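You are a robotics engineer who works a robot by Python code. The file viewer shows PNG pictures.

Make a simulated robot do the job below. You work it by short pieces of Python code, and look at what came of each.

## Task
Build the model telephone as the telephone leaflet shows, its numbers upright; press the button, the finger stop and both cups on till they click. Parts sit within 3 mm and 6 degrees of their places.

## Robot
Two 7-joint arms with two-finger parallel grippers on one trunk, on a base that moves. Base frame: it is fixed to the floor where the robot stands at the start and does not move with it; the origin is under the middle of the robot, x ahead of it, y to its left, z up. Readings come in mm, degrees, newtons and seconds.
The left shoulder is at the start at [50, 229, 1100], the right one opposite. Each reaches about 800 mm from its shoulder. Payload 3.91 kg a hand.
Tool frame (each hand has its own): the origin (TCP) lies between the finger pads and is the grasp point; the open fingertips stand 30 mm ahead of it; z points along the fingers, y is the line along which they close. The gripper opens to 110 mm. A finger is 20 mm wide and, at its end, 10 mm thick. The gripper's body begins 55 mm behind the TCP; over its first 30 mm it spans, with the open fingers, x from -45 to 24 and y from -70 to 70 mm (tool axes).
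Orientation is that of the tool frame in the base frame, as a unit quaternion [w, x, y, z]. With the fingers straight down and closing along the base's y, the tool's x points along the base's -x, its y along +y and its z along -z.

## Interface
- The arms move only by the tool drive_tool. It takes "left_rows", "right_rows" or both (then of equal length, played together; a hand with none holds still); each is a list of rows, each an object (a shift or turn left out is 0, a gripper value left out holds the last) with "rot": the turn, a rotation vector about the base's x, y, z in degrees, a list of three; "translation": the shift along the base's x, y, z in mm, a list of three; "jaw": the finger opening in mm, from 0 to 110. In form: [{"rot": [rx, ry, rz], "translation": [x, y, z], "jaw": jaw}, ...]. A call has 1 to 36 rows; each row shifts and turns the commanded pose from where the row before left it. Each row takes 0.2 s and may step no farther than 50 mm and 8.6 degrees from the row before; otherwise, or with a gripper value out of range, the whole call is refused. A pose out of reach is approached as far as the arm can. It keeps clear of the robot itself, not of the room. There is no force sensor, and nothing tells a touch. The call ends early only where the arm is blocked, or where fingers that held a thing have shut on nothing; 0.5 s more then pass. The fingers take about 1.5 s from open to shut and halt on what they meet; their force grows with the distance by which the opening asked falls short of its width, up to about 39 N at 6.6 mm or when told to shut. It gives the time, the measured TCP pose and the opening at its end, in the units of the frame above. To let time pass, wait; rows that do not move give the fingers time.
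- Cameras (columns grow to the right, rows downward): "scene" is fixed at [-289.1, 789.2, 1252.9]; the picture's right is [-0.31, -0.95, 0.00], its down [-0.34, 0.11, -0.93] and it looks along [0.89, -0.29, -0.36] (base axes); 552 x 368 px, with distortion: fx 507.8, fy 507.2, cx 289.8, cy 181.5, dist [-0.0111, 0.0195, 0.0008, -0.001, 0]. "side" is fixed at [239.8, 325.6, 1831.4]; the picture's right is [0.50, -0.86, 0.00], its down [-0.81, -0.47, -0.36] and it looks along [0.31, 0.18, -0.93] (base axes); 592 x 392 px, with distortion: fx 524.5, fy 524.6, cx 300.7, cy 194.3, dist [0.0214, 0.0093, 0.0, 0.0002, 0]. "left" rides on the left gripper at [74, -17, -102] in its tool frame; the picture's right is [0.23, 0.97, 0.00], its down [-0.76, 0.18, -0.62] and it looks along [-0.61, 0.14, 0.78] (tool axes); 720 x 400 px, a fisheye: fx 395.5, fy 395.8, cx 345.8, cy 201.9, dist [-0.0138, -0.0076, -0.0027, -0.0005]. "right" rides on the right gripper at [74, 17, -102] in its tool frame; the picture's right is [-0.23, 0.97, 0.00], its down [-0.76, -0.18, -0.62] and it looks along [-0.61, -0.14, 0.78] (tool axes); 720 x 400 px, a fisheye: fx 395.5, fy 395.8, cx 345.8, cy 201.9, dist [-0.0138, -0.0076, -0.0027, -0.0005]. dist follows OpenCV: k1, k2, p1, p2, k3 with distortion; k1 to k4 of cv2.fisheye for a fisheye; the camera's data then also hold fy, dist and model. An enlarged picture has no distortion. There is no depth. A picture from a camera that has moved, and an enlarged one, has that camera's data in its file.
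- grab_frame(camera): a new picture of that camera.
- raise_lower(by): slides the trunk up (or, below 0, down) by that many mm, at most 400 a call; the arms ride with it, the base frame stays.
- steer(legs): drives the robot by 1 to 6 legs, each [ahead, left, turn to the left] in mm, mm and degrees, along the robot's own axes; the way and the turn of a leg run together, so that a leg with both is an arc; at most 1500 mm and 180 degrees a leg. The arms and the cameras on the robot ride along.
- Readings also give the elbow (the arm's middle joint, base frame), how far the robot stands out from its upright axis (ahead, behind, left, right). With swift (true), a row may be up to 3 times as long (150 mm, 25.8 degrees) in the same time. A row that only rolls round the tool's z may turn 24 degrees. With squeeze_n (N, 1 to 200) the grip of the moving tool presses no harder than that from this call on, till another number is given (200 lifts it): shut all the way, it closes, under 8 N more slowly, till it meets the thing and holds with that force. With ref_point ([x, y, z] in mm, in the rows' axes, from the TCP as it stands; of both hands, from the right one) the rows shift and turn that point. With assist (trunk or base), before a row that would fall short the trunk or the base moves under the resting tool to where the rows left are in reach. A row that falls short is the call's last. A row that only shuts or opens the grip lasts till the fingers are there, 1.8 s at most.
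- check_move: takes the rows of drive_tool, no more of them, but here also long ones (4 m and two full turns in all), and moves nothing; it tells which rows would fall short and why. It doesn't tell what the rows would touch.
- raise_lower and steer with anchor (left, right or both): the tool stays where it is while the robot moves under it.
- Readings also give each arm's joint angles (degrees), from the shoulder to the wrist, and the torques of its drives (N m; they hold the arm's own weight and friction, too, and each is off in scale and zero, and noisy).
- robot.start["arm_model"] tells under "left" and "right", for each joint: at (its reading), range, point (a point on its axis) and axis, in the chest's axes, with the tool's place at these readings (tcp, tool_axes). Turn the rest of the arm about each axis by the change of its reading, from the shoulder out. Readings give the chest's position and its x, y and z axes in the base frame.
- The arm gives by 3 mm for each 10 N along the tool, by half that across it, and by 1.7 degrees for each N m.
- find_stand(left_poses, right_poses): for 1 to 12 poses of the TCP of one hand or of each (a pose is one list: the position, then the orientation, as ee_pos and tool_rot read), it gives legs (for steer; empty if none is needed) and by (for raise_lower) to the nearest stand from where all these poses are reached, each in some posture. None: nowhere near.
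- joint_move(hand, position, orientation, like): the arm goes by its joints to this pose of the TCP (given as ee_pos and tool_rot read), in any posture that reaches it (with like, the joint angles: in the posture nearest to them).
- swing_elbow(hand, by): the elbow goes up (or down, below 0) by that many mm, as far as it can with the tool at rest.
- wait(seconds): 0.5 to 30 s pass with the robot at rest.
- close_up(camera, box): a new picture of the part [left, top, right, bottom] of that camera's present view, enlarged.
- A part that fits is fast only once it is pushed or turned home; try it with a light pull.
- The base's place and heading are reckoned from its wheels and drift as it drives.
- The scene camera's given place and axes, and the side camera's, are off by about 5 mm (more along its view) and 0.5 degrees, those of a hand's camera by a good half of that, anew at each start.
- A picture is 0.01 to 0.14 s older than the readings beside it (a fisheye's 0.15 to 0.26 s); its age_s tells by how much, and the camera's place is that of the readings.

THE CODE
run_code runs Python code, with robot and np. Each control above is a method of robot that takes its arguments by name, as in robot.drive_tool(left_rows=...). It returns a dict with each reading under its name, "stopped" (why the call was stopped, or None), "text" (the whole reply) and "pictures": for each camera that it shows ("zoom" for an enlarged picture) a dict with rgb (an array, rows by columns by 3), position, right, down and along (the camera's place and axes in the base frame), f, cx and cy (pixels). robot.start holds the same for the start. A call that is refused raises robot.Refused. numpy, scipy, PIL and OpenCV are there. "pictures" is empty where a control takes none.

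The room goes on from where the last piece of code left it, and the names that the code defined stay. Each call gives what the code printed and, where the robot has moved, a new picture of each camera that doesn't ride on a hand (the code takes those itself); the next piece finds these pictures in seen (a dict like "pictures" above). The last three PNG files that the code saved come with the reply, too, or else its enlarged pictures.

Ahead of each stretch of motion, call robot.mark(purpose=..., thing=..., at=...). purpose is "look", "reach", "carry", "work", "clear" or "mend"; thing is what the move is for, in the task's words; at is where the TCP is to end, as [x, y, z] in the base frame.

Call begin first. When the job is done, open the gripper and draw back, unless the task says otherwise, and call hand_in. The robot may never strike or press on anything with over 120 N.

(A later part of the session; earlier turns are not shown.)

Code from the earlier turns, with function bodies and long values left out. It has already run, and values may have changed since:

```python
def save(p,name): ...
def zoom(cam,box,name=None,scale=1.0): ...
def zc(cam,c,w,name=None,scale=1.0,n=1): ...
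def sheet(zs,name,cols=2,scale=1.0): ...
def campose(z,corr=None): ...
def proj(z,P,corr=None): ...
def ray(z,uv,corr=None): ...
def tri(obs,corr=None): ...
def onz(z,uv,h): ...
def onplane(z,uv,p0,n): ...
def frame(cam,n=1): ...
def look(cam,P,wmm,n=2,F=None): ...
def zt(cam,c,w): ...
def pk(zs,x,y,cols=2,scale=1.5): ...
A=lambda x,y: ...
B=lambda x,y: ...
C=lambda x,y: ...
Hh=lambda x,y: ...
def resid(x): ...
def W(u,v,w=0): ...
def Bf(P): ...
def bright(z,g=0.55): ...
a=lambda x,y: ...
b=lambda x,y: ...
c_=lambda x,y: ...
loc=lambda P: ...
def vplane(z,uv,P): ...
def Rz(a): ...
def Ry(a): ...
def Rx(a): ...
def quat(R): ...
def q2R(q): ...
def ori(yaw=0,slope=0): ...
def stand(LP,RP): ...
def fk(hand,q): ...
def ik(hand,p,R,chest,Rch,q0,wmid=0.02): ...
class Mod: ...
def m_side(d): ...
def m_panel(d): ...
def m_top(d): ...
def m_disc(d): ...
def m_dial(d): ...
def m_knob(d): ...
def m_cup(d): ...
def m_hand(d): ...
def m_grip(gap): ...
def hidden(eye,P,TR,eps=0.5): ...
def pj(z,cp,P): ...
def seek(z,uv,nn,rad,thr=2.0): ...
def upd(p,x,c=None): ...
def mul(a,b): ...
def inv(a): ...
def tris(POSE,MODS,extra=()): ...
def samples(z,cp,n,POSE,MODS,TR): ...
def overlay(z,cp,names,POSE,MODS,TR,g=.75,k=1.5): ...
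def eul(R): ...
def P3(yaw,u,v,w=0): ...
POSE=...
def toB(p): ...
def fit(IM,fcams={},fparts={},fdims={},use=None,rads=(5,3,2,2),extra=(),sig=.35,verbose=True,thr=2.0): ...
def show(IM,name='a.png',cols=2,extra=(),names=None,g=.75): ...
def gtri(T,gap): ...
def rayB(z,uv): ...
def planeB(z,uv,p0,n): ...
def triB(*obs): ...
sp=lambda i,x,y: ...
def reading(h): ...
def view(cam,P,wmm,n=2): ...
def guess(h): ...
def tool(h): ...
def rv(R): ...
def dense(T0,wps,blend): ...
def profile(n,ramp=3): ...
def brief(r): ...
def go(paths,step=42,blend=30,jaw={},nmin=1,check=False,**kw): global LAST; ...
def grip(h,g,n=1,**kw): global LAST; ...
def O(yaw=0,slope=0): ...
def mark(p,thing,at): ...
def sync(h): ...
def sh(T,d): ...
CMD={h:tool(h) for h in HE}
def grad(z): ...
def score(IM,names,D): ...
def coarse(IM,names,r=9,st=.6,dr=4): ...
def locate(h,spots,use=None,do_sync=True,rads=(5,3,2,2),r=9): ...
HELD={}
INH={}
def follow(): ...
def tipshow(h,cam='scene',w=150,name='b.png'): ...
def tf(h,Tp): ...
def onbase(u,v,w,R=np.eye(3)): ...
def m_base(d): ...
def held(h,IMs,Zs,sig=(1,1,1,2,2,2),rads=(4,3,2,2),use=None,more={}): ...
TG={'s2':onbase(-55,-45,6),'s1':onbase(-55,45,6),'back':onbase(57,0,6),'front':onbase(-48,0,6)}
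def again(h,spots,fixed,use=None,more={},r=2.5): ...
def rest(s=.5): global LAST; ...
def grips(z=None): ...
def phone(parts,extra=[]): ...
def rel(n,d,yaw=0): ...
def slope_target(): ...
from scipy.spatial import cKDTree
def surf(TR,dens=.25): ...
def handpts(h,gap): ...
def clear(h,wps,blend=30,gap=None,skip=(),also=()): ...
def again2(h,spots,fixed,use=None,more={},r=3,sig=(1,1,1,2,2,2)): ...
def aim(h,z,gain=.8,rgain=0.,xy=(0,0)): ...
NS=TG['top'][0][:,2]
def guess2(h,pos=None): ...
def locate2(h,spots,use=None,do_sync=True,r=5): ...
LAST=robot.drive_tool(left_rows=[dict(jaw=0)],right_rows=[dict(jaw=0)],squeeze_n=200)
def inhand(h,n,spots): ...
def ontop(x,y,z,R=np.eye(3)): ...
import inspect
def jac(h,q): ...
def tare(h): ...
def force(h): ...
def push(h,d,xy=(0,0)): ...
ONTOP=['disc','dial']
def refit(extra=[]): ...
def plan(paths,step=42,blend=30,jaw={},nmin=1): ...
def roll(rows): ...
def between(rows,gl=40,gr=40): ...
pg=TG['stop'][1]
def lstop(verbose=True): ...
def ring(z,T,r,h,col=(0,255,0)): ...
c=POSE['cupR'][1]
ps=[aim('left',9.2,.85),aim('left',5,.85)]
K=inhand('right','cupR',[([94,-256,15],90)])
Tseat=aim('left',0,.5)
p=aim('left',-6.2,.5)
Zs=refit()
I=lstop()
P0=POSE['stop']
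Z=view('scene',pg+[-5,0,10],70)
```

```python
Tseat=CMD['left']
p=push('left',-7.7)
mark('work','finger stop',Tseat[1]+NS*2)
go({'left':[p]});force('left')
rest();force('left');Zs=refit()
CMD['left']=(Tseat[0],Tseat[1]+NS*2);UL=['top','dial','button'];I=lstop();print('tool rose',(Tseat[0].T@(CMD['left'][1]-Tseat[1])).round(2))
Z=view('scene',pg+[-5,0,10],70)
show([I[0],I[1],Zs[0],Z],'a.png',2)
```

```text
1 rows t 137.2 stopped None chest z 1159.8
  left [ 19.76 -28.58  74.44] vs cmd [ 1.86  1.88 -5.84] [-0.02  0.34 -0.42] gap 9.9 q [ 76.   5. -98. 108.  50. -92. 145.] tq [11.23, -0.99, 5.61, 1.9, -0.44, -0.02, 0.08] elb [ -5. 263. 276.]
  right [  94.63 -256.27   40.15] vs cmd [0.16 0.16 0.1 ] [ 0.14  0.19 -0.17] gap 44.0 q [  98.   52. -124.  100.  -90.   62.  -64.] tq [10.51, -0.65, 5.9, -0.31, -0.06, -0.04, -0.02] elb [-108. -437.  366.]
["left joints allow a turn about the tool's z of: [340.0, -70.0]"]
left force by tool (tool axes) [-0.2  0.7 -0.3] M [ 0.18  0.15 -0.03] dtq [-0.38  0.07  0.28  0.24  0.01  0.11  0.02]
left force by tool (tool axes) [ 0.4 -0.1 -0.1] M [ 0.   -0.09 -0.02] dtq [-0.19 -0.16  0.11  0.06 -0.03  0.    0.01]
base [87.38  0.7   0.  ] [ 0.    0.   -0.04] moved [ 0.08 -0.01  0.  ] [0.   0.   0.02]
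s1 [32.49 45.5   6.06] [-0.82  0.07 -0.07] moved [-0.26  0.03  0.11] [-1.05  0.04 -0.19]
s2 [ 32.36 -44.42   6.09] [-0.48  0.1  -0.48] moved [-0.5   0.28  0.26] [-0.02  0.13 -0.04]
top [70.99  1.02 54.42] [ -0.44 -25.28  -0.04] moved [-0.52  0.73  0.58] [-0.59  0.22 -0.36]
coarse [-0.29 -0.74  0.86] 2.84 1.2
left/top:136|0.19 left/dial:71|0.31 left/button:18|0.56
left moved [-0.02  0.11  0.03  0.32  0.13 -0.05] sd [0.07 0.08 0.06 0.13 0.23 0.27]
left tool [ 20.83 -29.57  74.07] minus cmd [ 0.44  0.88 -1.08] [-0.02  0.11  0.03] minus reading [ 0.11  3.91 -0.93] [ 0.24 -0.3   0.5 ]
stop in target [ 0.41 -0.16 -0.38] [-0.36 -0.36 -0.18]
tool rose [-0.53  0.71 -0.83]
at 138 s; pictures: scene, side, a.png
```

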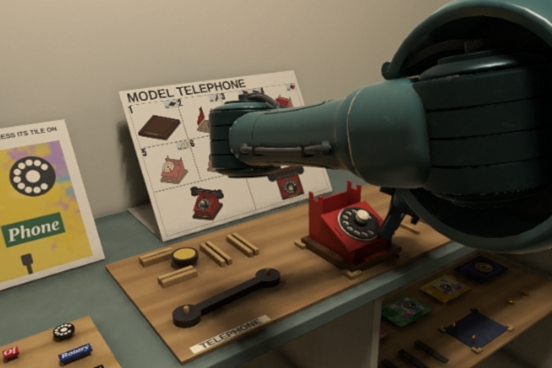

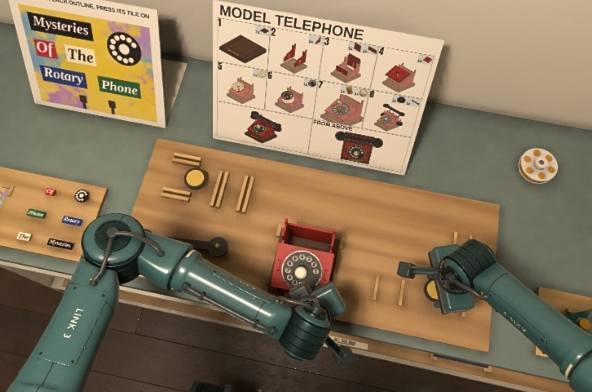

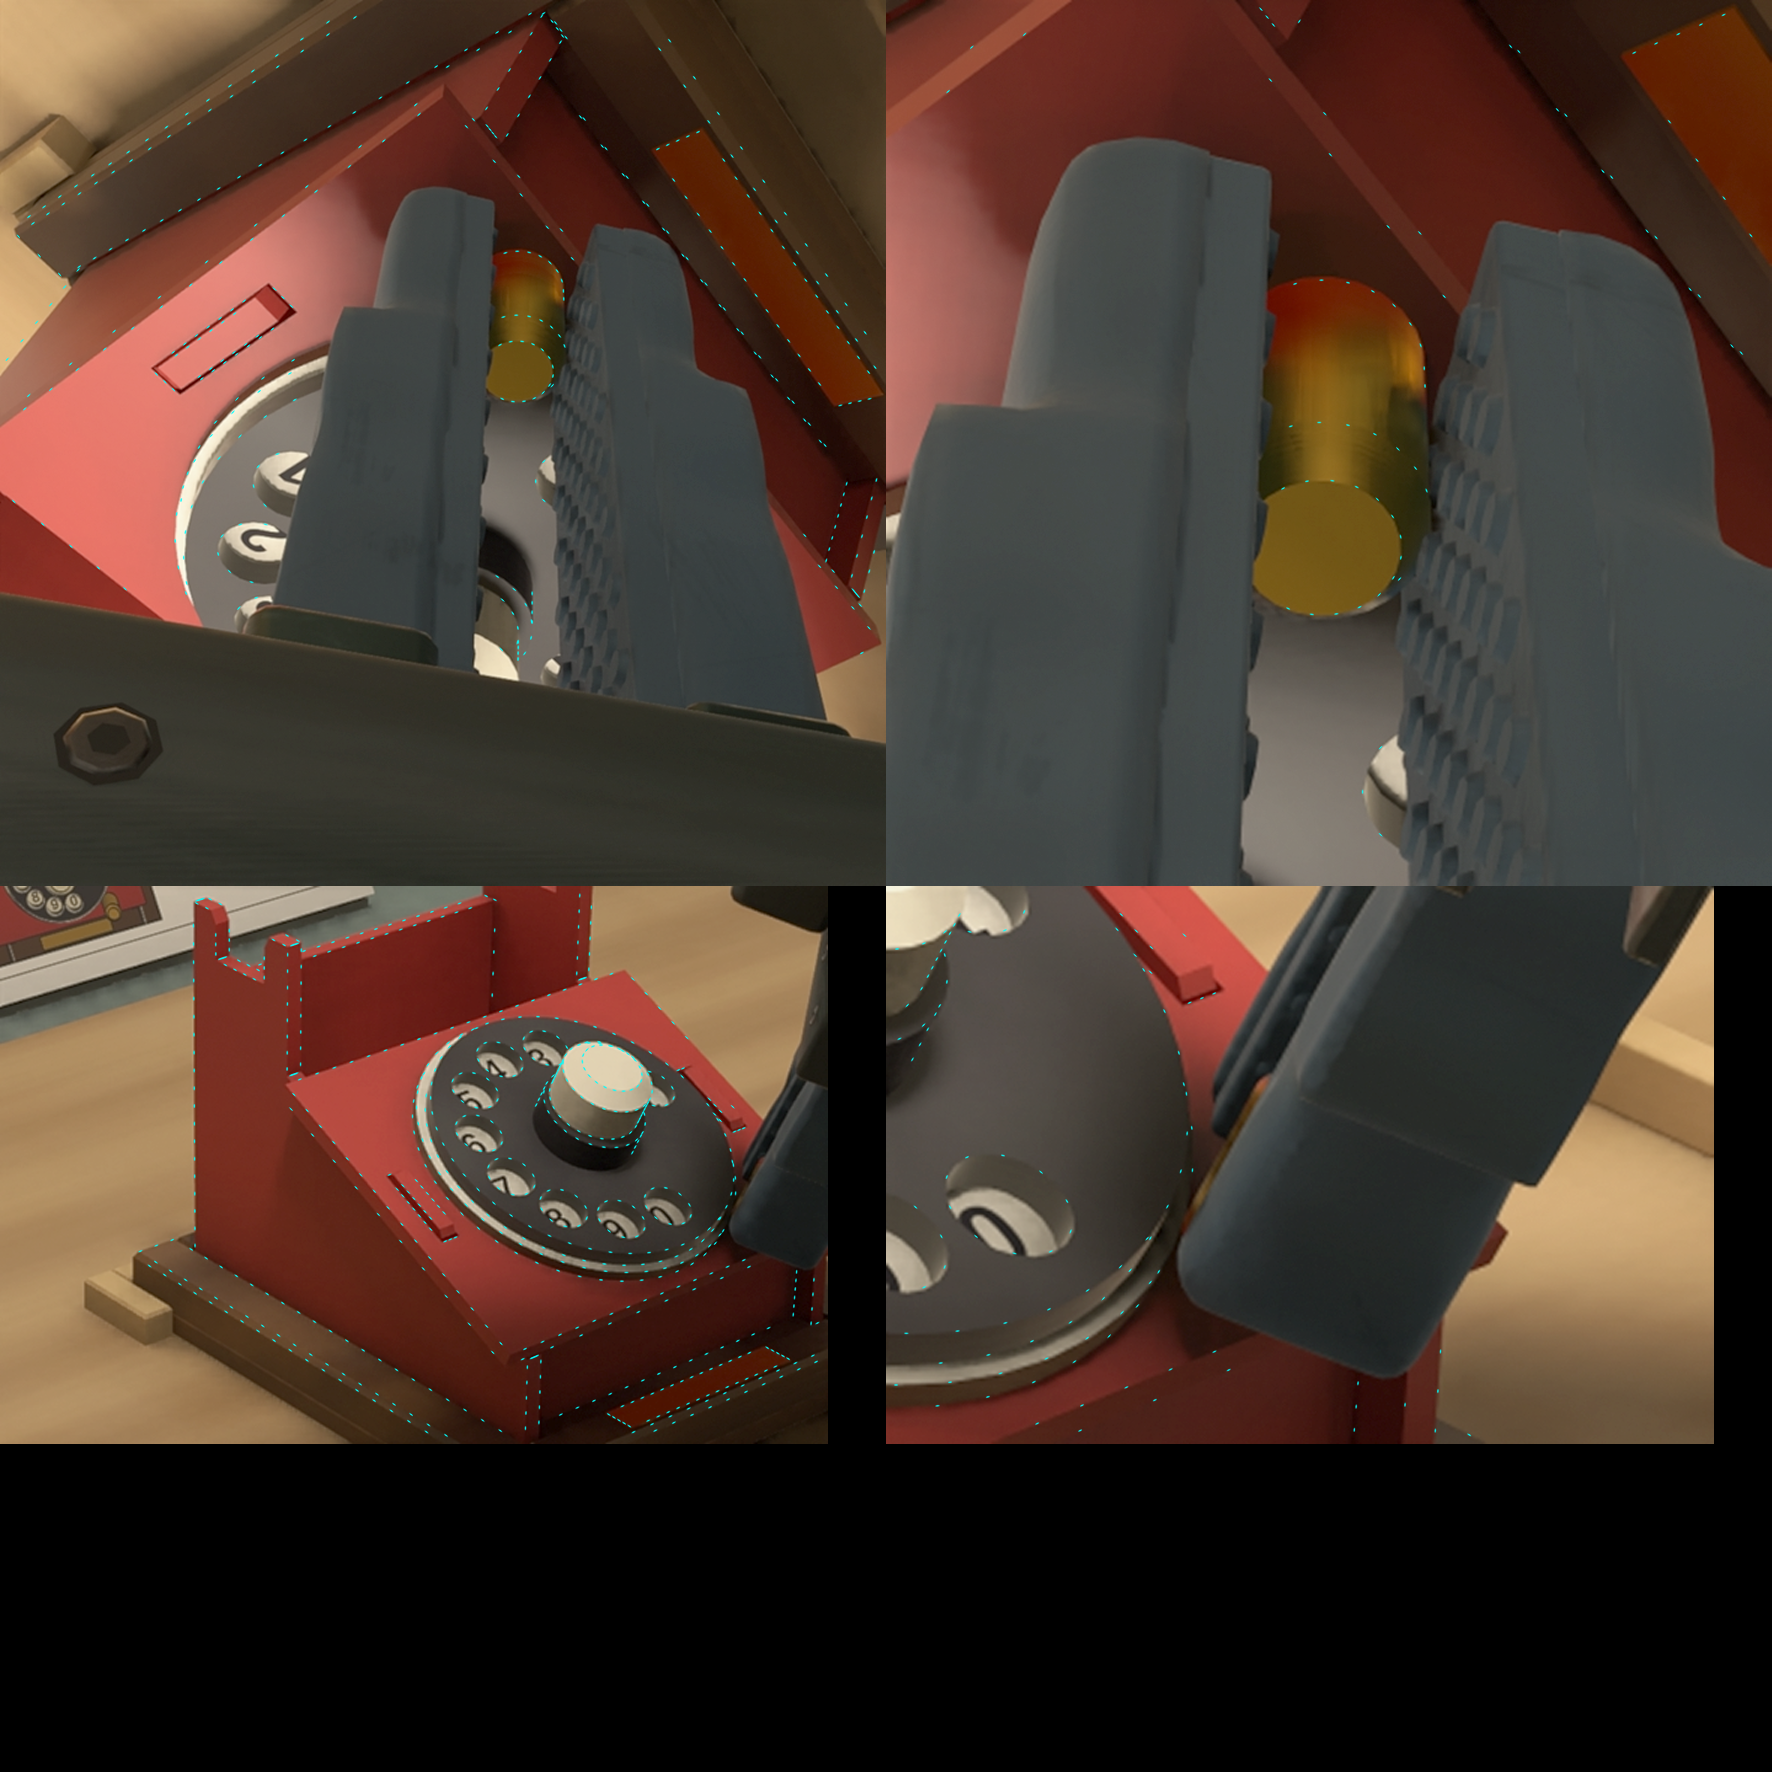

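```python
p=push('left',-1.3)
go({'left':[p]});
rest();force('left');Zs=refit()
I=lstop();print('tool rose',(Tseat[0].T@(CMD['left'][1]-Tseat[1])).round(2))
Z=view('scene',pg+[-5,0,10],70)
show([I[0],Zs[0]],'a.png',2)
```

```text
1 rows t 138.1 stopped None chest z 1160.1
  left [ 18.4  -29.27  76.77] vs cmd [-1.87  0.29  1.53] [-0.24  0.3  -0.5 ] gap 9.9 q [ 76.   5. -98. 108.  50. -92. 145.] tq [11.99, -1.82, 5.7, 1.75, -0.38, -0.22, 0.07] elb [ -2. 259. 277.]
  right [  94.47 -256.43   40.05] vs cmd [0. 0. 0.] [ 0.05  0.11 -0.17] gap 44.0 q [  98.   52. -124.  100.  -90.   62.  -64.] tq [10.66, -1.1, 5.74, -0.35, 0.01, 0.03, -0.07] elb [-108. -437.  366.]
["left joints allow a turn about the tool's z of: [340.0, -70.0]"]
left force by tool (tool axes) [ 1.2 -1.5 -0.2] M [-0.27 -0.25  0.  ] dtq [ 0.08 -0.59  0.14 -0.1  -0.02 -0.01  0.  ]
base [87.4   0.71  0.  ] [ 0.    0.   -0.04] moved [0.02 0.01 0.  ] [ 0.  0. -0.]
s1 [31.82 45.65  6.16] [-0.39  0.13 -0.15] moved [-0.67  0.16  0.1 ] [ 0.43  0.06 -0.08]
s2 [ 31.73 -44.32   6.34] [-0.48  0.1  -0.54] moved [-0.63  0.1   0.25] [ 0.   -0.   -0.06]
top [69.55  0.84 56.31] [ -0.54 -25.24   0.03] moved [-1.44 -0.18  1.89] [-0.09  0.04  0.03]
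coarse [ 0.75  0.23 -0.66] 2.78 1.22
left/top:136|0.27 left/dial:71|0.33 left/button:18|0.59
left moved [-0.06  0.05  0.01 -0.11  0.11  0.37] sd [0.08 0.08 0.06 0.13 0.24 0.27]
left tool [ 19.34 -29.76  76.13] minus cmd [-0.93 -0.19  0.89] [-0.06  0.05  0.01] minus reading [ 1.08  3.51 -1.67] [ 0.18 -0.25  0.51]
stop in target [ 0.4  -0.12 -0.26] [-0.35 -0.39 -0.21]
tool rose [-0.06  0.85 -3.34]
at 139 s; pictures: scene, side, a.png
```

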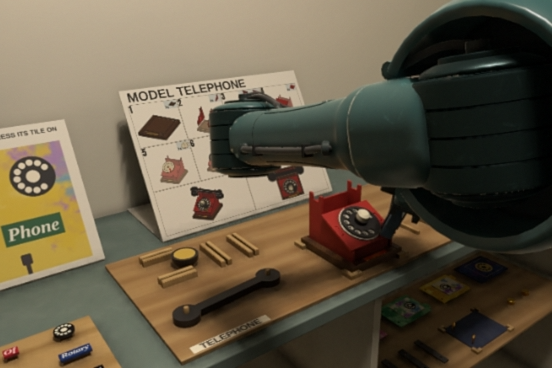

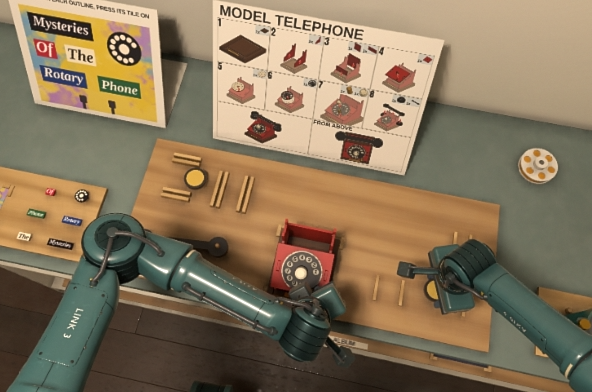

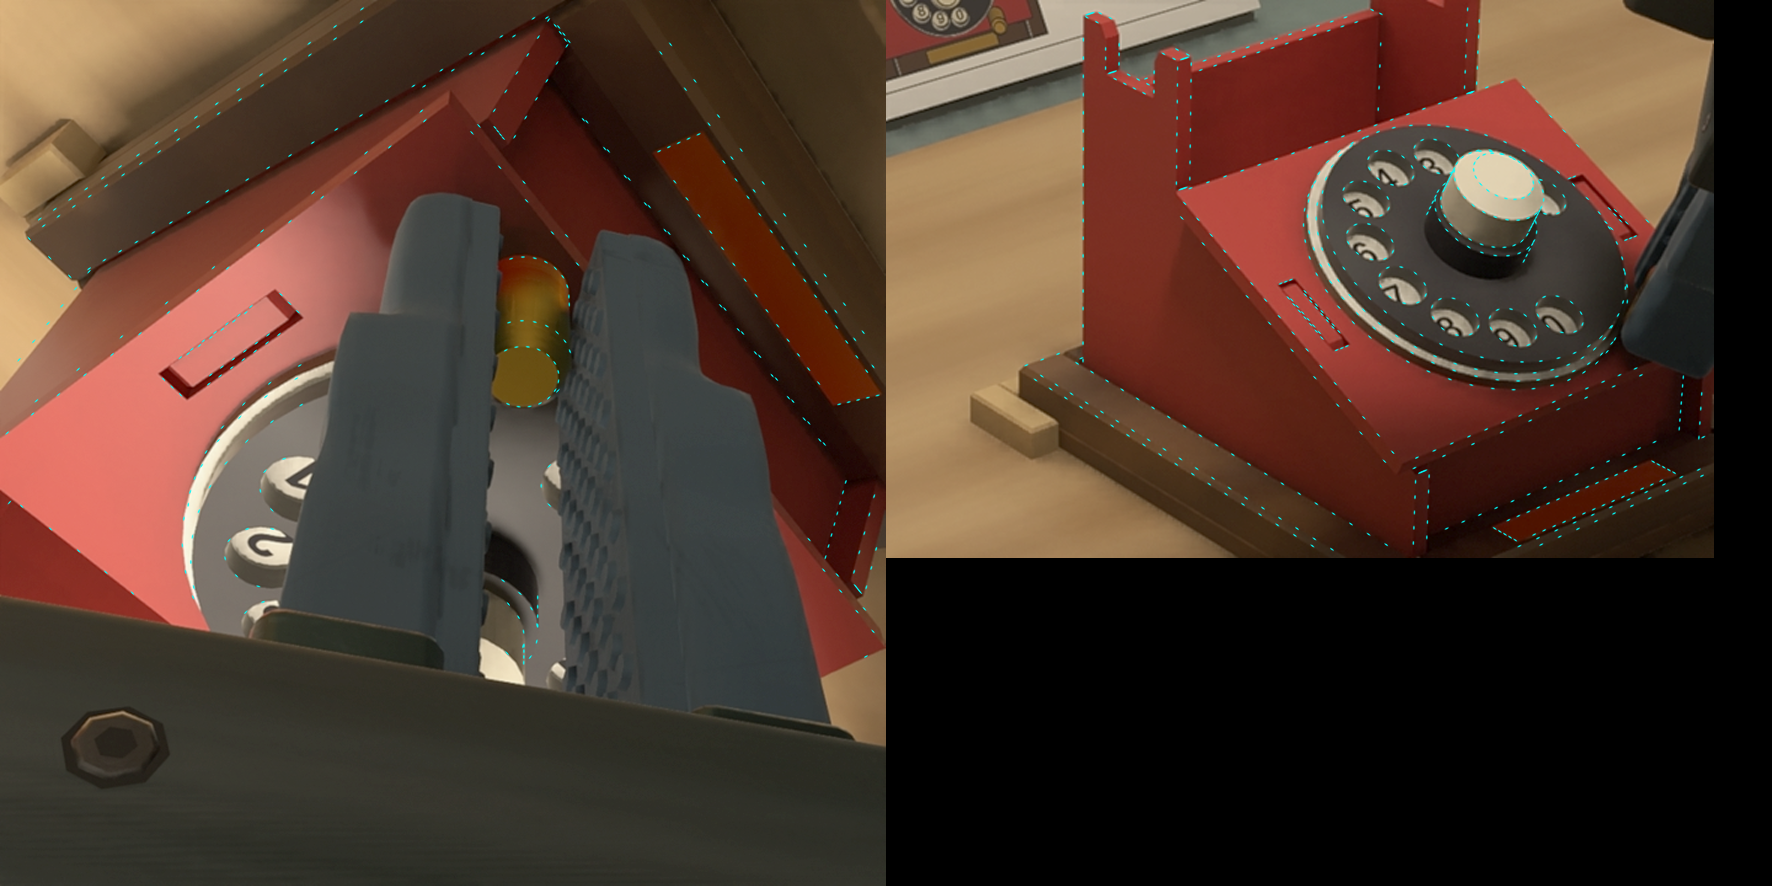

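```python
p=(CMD['left'][0],CMD['left'][1]+np.array([71.3,.7,53.96])-POSE['top'][1]-NS*1.0)
mark('work','finger stop',p[1])
go({'left':[p]});force('left');Zs=refit()
if POSE['top'][1][2]<54.6:
    mark('clear','finger stop',p[1])
    grip('left',22);POSE['stop']=TG.pop('stop');HELD.pop('left');ONTOP.append('stop')
    Zs=refit()
show(Zs,'a.png',2)
```

```text
1 rows t 139.3 stopped None chest z 1160.1
  left [ 22.37 -30.78  71.23] vs cmd [ 0.86 -0.89 -1.64] [ 0.15  0.08 -0.27] gap 9.9 q [ 76.   5. -98. 108.  49. -92. 145.] tq [11.42, -1.06, 4.77, 1.49, -0.35, 0.0, 0.1] elb [ -1. 259. 273.]
  right [  94.41 -256.3    40.15] vs cmd [-0.06  0.13  0.1 ] [-0.03  0.03 -0.17] gap 44.0 q [  98.   52. -124.  100.  -90.   62.  -64.] tq [10.05, -0.98, 5.56, -0.45, 0.01, 0.05, -0.09] elb [-108. -437.  366.]
["left joints allow a turn about the tool's z of: [340.0, -70.0]"]
left force by tool (tool axes) [0.6 0.  1.6] M [-0.    0.02 -0.03] dtq [-0.19  0.   -0.56 -0.17  0.1   0.13  0.04]
base [87.37  0.71  0.  ] [ 0.    0.   -0.05] moved [-0.03  0.    0.  ] [ 0.  0. -0.]
s1 [31.97 45.69  6.09] [ 0.33  0.08 -0.11] moved [ 0.15  0.04 -0.07] [ 0.71 -0.05  0.04]
s2 [ 31.93 -44.21   6.17] [ 0.47  0.16 -0.13] moved [ 0.2   0.11 -0.17] [0.94 0.05 0.4 ]
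top [71.42  0.52 54.28] [  0.1  -25.38   0.01] moved [ 1.86 -0.32 -2.04] [ 0.58 -0.13  0.25]
t 139.8 left gap 22.0 None pos vs cmd [ 0.83 -0.66 -1.04]
base [87.38  0.7   0.  ] [ 0.    0.   -0.05] moved [ 0.01 -0.01  0.  ] [0. 0. 0.]
s1 [32.02 45.68  6.09] [-0.01  0.08 -0.11] moved [ 0.05 -0.01 -0.  ] [-0.34  0.    0.  ]
s2 [ 31.96 -44.23   6.2 ] [-0.07  0.17 -0.22] moved [ 0.03 -0.02  0.03] [-0.54  0.01 -0.08]
top [70.83  0.79 53.95] [  0.05 -25.11   0.04] moved [-0.59  0.27 -0.32] [-0.05  0.26  0.01]
at 140 s; pictures: scene, side, a.png
```

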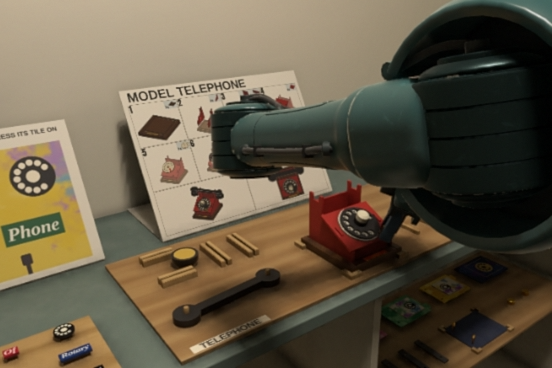

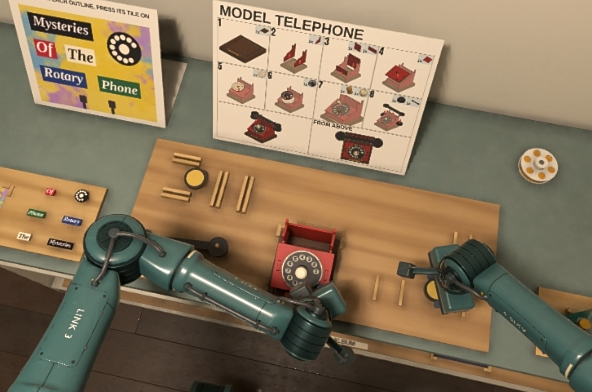

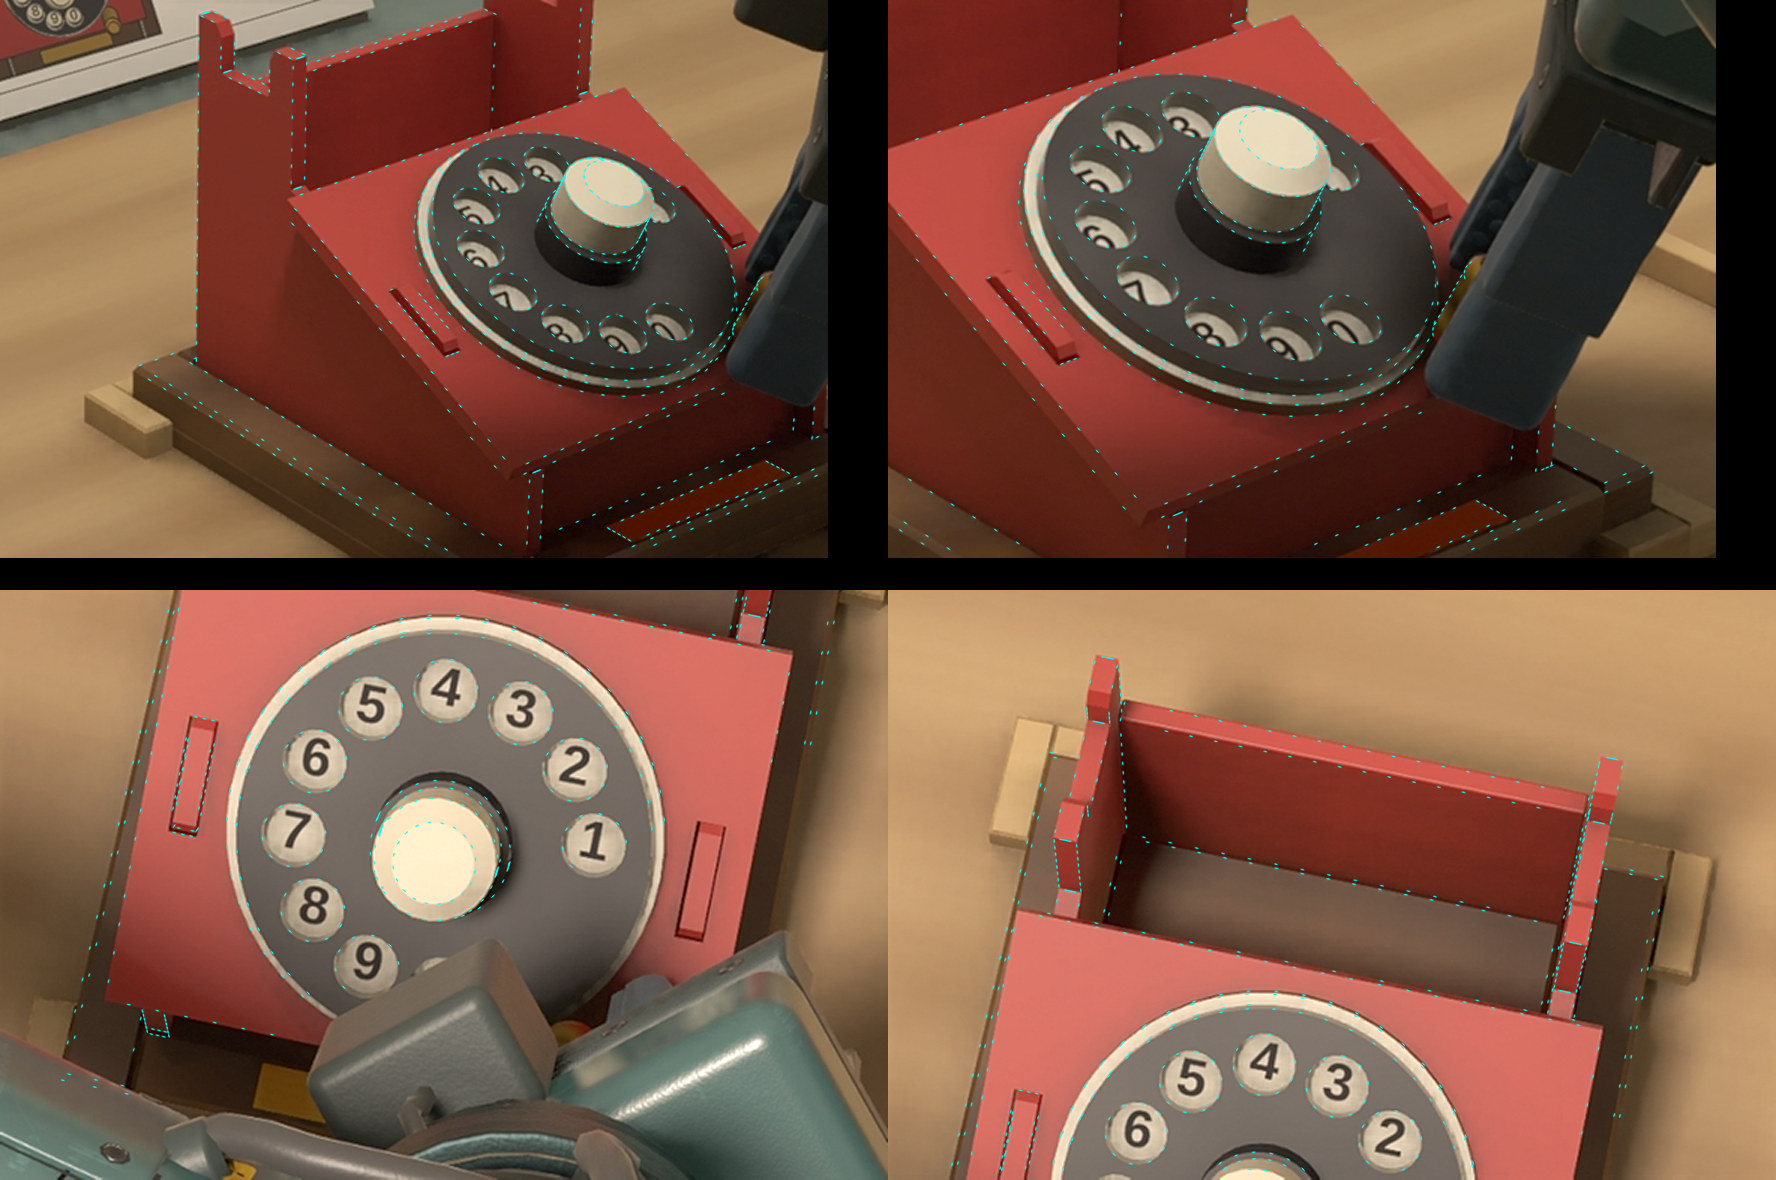

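```python
a=robot.close_up(camera='side',box=[365,85,425,135])['pictures']['zoom']['rgb']
b=robot.close_up(camera='side',box=[230,105,300,150])['pictures']['zoom']['rgb']
c_2=robot.close_up(camera='side',box=[320,120,400,170])['pictures']['zoom']['rgb']
d=view('side',[221,258,10],150)['rgb']
sheet([a,b,c_2,d],'a.png',2)
pegs=[mul(POSE['hand'],(np.eye(3),np.array([0,s*75,12.])))[1] for s in (1,-1)];print(pegs)
for yaw in [-70,-30,5,40]:
    pr=[(O(-70,0),np.array([94,-256,160.])),(O(yaw,0),np.array([92,100,180.])),(O(yaw,0),pegs[1]+[0,0,120]),(O(yaw,0),pegs[1]+[0,0,34])]
    print(yaw);go({'right':pr},check=True)
```

```text
[array([ 77.59, 325.72,  12.  ]), array([ 91.86, 176.4 ,  12.  ])]
-70
18 rows every row is in reach
-30
18 rows right hand would fall short: row 13, 14, 15, 16, 17, 18 (row 13: the arm would meet the other arm; short by 33.0 mm and 2.0 degrees; another posture of the arm reaches the last pose; with assist the robot looks for a place from which the rows are in reach)
5
20 rows right hand would fall short: row 15, 16, 17, 18, 19, 20 (row 15: the arm would meet the other arm; short by 39.0 mm and 4.0 degrees; another posture of the arm reaches the last pose; with assist the robot looks for a place from which the rows are in reach)
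40
24 rows right hand would fall short: row 20, 21, 22, 23, 24 (row 20: the arm would meet the other arm; short by 40.0 mm and 0.0 degrees; another posture of the arm reaches the last pose; with assist the robot looks for a place from which the rows are in reach)
at 140 s; pictures: scene, side, a.png
```

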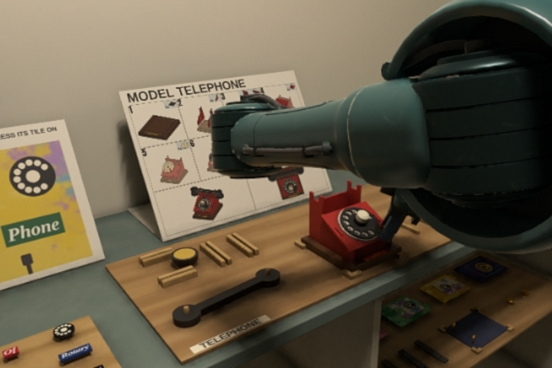

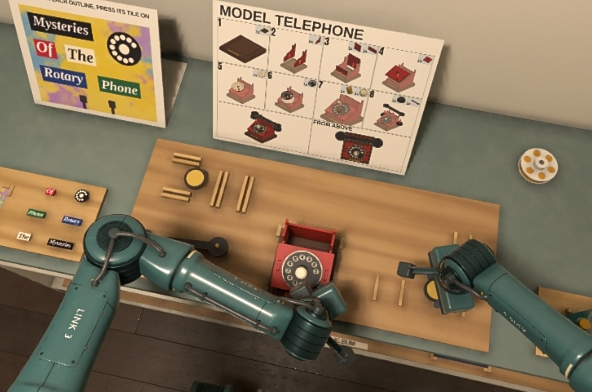

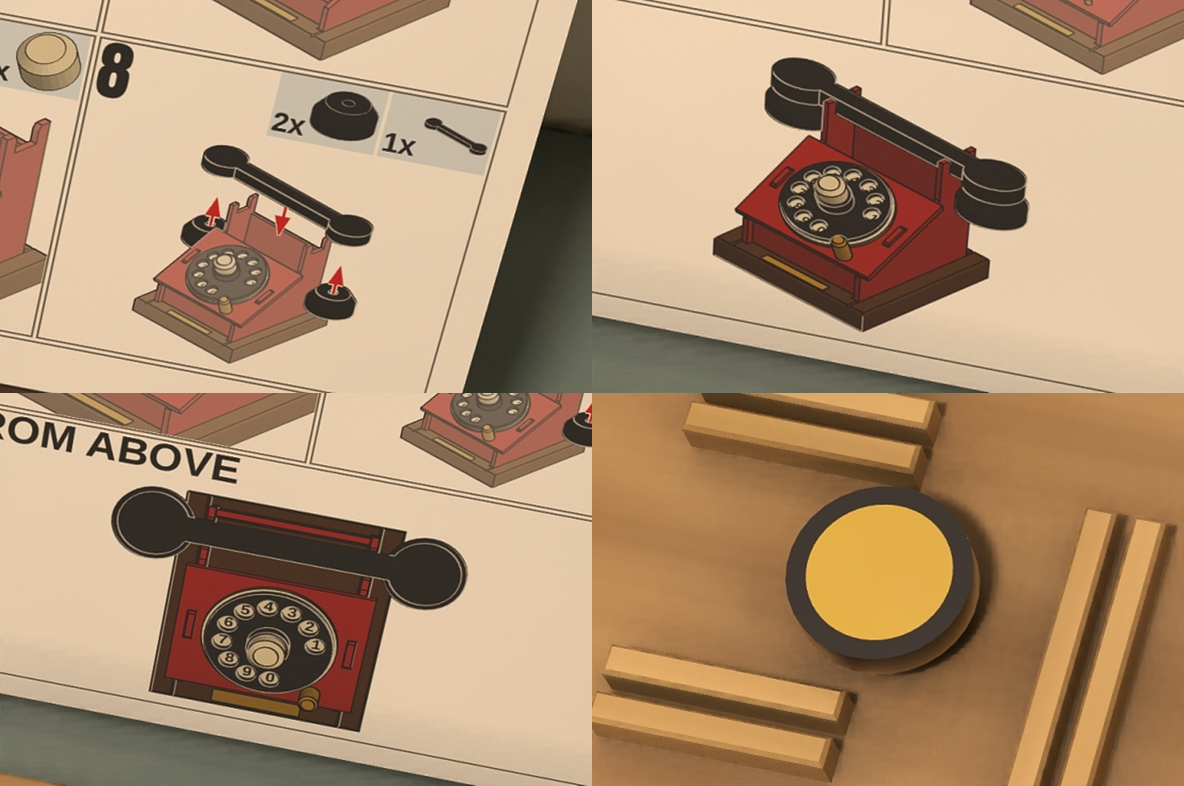

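```python
cl=POSE['cupL'][1];A_=handpts('left',60);B_=handpts('right',46)
for yl in [-40,-25,-10,5]:
    o=[]
    for yr in [-70,-45,-20,5,30]:
        o.append(int(min(cKDTree(A_@O(yl,0).T+cl+[0,0,zl]).query(B_@O(yr,0).T+pegs[1]+[0,0,zr])[0].min() for zl in (40,72) for zr in (40,70,120))))
    print(yl,o)
def PB(yl,yr):
    pl=[(CMD['left'][0],CMD['left'][1]+NS*55),(O(20,12),np.array([60,90,165.])),(O(yl,0),cl+[0,0,135.]),(O(yl,0),cl+[0,0,72.])]
    pr=[(O(-70,0),np.array([94,-256,100.])),(O(-70+(yr+70)*.35,0),np.array([80,-130,180.])),(O(yr,0),np.array([80,110,180.])),(O(yr,0),pegs[1]+[0,0,125]),(O(yr,0),pegs[1]+[0,0,68])]
    return pl,pr
for yl,yr in [(-25,-45),(-25,-20),(-25,5),(-15,5),(-25,30)]:
    pl,pr=PB(yl,yr);LAG={'right':2};print(yl,yr)
    go({'left':pl+[(O(yl,0),cl+[0,0,40.])],'right':pr+[(O(yr,0),pegs[1]+[0,0,33])]},step=45,jaw={'left':[(.4,60)]},check=True)
LAG={}
```

```text
-40 [7, 7, 2, 12, 14]
-25 [12, 5, 18, 8, 17]
-10 [6, 0, 0, 0, 4]
5 [0, 0, 0, 0, 0]
-25 -45
19 rows every row is in reach
-25 -20
19 rows every row is in reach
-25 5
19 rows every row is in reach
-15 5
19 rows every row is in reach
-25 30
22 rows every row is in reach
at 140 s; pictures: scene, side
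```

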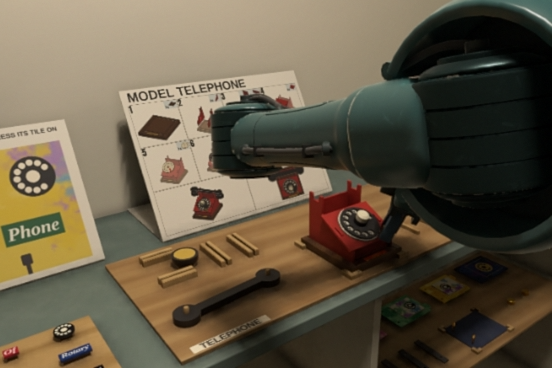

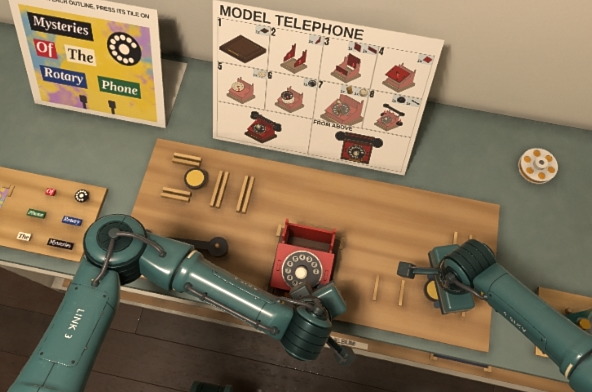

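```python
A_=handpts('left',50);B_=handpts('right',56)
for yl in [-20,-40,-60,-85]:
    o=[]
    for yr in [-70,-45,-20,5,30]:
        o.append(int(min(cKDTree(A_@O(yl,0).T+pegs[0]+[0,0,zl]).query(B_@O(yr,0).T+pegs[1]+[0,0,zr])[0].min() for zl in (40,72) for zr in (40,70,120))))
    print(yl,o)
pl,_=PB(-12,0)
clear('left',pl,gap=40)
go({'left':pl},step=45,jaw={'left':[(.4,60)]},check=True)
z=view('side',[221,258,10],150)
for nm,uv in [('back',(905,482)),('back',(922,446)),('front',(852,690)),('front',(843,722)),('side',(1086,510)),('side',(1010,786))]:
    print(nm,planeB(z,np.array([uv[0]-592,uv[1]-393.]),np.array([0,0,12.]),np.array([0,0,1.])))
```

```text
-20 [0, 0, 0, 0, 0]
-40 [0, 0, 15, 0, 0]
-60 [0, 0, 8, 10, 1]
-85 [0, 1, 11, 14, 2]
hand clear [2, 17, 30, 37, 35, 34, 36, 40, 46, 43, 44, 48, 54, 65, 78, 93, 107, 100, 93, 90, 86, 77, 63, 43, 22]
14 rows every row is in reach
back [249.09 261.01  12.  ]
back [259.45 259.53  12.  ]
front [192.76 258.55  12.  ]
front [184.24 258.39  12.  ]
side [251.04 214.87  12.  ]
side [176.57 214.08  12.  ]
at 140 s; pictures: scene, side, 996_zoom.png, 997_zoom.png
```

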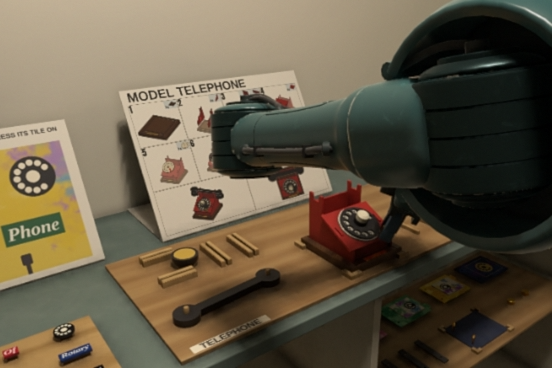

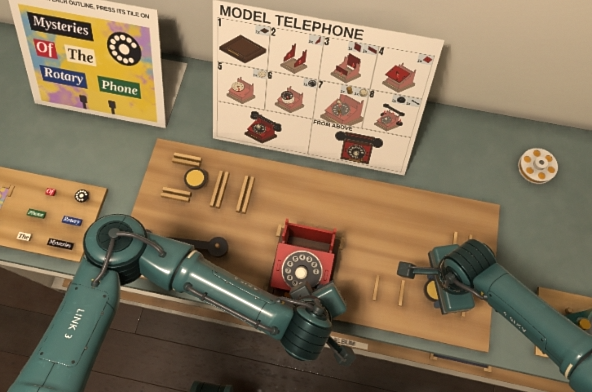

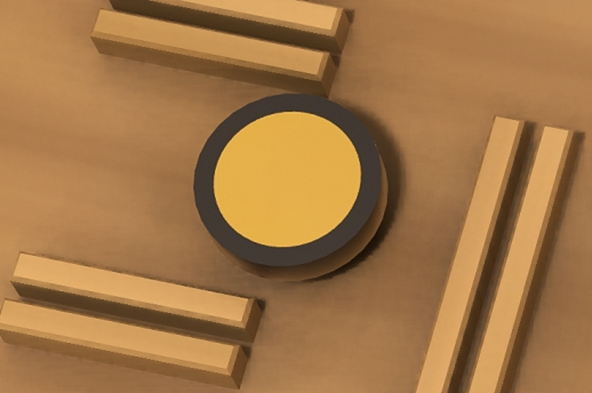

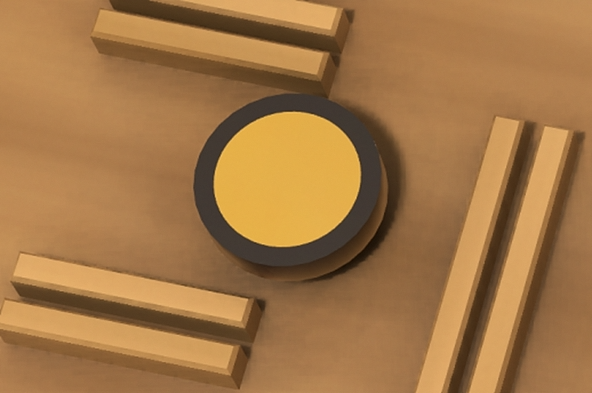

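```python
pl,_=PB(-5,0)
mark('reach','cup',pl[-1][1])
go({'left':pl},step=45,jaw={'left':[(.4,56)]})
rest();Zs=refit()
K=locate2('left',[(cl+[0,0,15],110)],use=['cupL'],r=5)
Z=view('scene',[50,-15,55],100);Z2=view('side',[60,0,50],140)
show([K[0],Z,Z2],'a.png',2)
```

```text
14 rows t 143.0 stopped None chest z 1160.4
  left [222.02 257.72  72.43] vs cmd [ 0.56 -0.72  0.43] [ 0.09  0.45 -0.21] gap 56.1 q [ 79.  33. -88.  66.  84. -83.  29.] tq [15.26, 0.23, 4.78, 1.05, -0.05, 0.04, 0.05] elb [-35. 406. 306.]
  right [  94.5  -256.33   40.05] vs cmd [0.03 0.09 0.  ] [-0.03  0.03 -0.17] gap 44.0 q [  99.   52. -125.  100.  -89.   61.  -64.] tq [10.24, -0.84, 5.62, -0.63, 0.0, 0.04, -0.02] elb [-105. -438.  372.]
["left joints allow a turn about the tool's z of: [200.0, -140.0]"]
base [87.28  0.74  0.  ] [ 0.    0.   -0.08] moved [-0.1   0.03  0.  ] [ 0.    0.   -0.03]
s1 [32.04 45.64  6.09] [-0.03  0.08 -0.11] moved [ 0.03 -0.04 -0.01] [-0.02 -0.01  0.  ]
s2 [ 31.91 -44.18   6.21] [-0.09  0.19 -0.26] moved [-0.04  0.04  0.01] [-0.02  0.02 -0.04]
top [70.74  0.78 53.99] [  0.   -25.09  -0.01] moved [-0.09 -0.01  0.03] [-0.04  0.02 -0.07]
coarse [ 1.58 -1.16 -1.57] 3.25 0.61
left/cupL:103|0.23
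left moved [-0.01  0.06 -0.    0.35 -0.08  0.11] sd [0.11 0.1  0.12 0.28 0.34 0.22]
left tool [220.36 258.89  73.91] minus cmd [-1.1   0.45  1.91] [0.09 0.36 0.18] minus reading [-0.51  5.19 -0.39] [0.02 0.02 0.28]
at 144 s; pictures: scene, side, a.png
```

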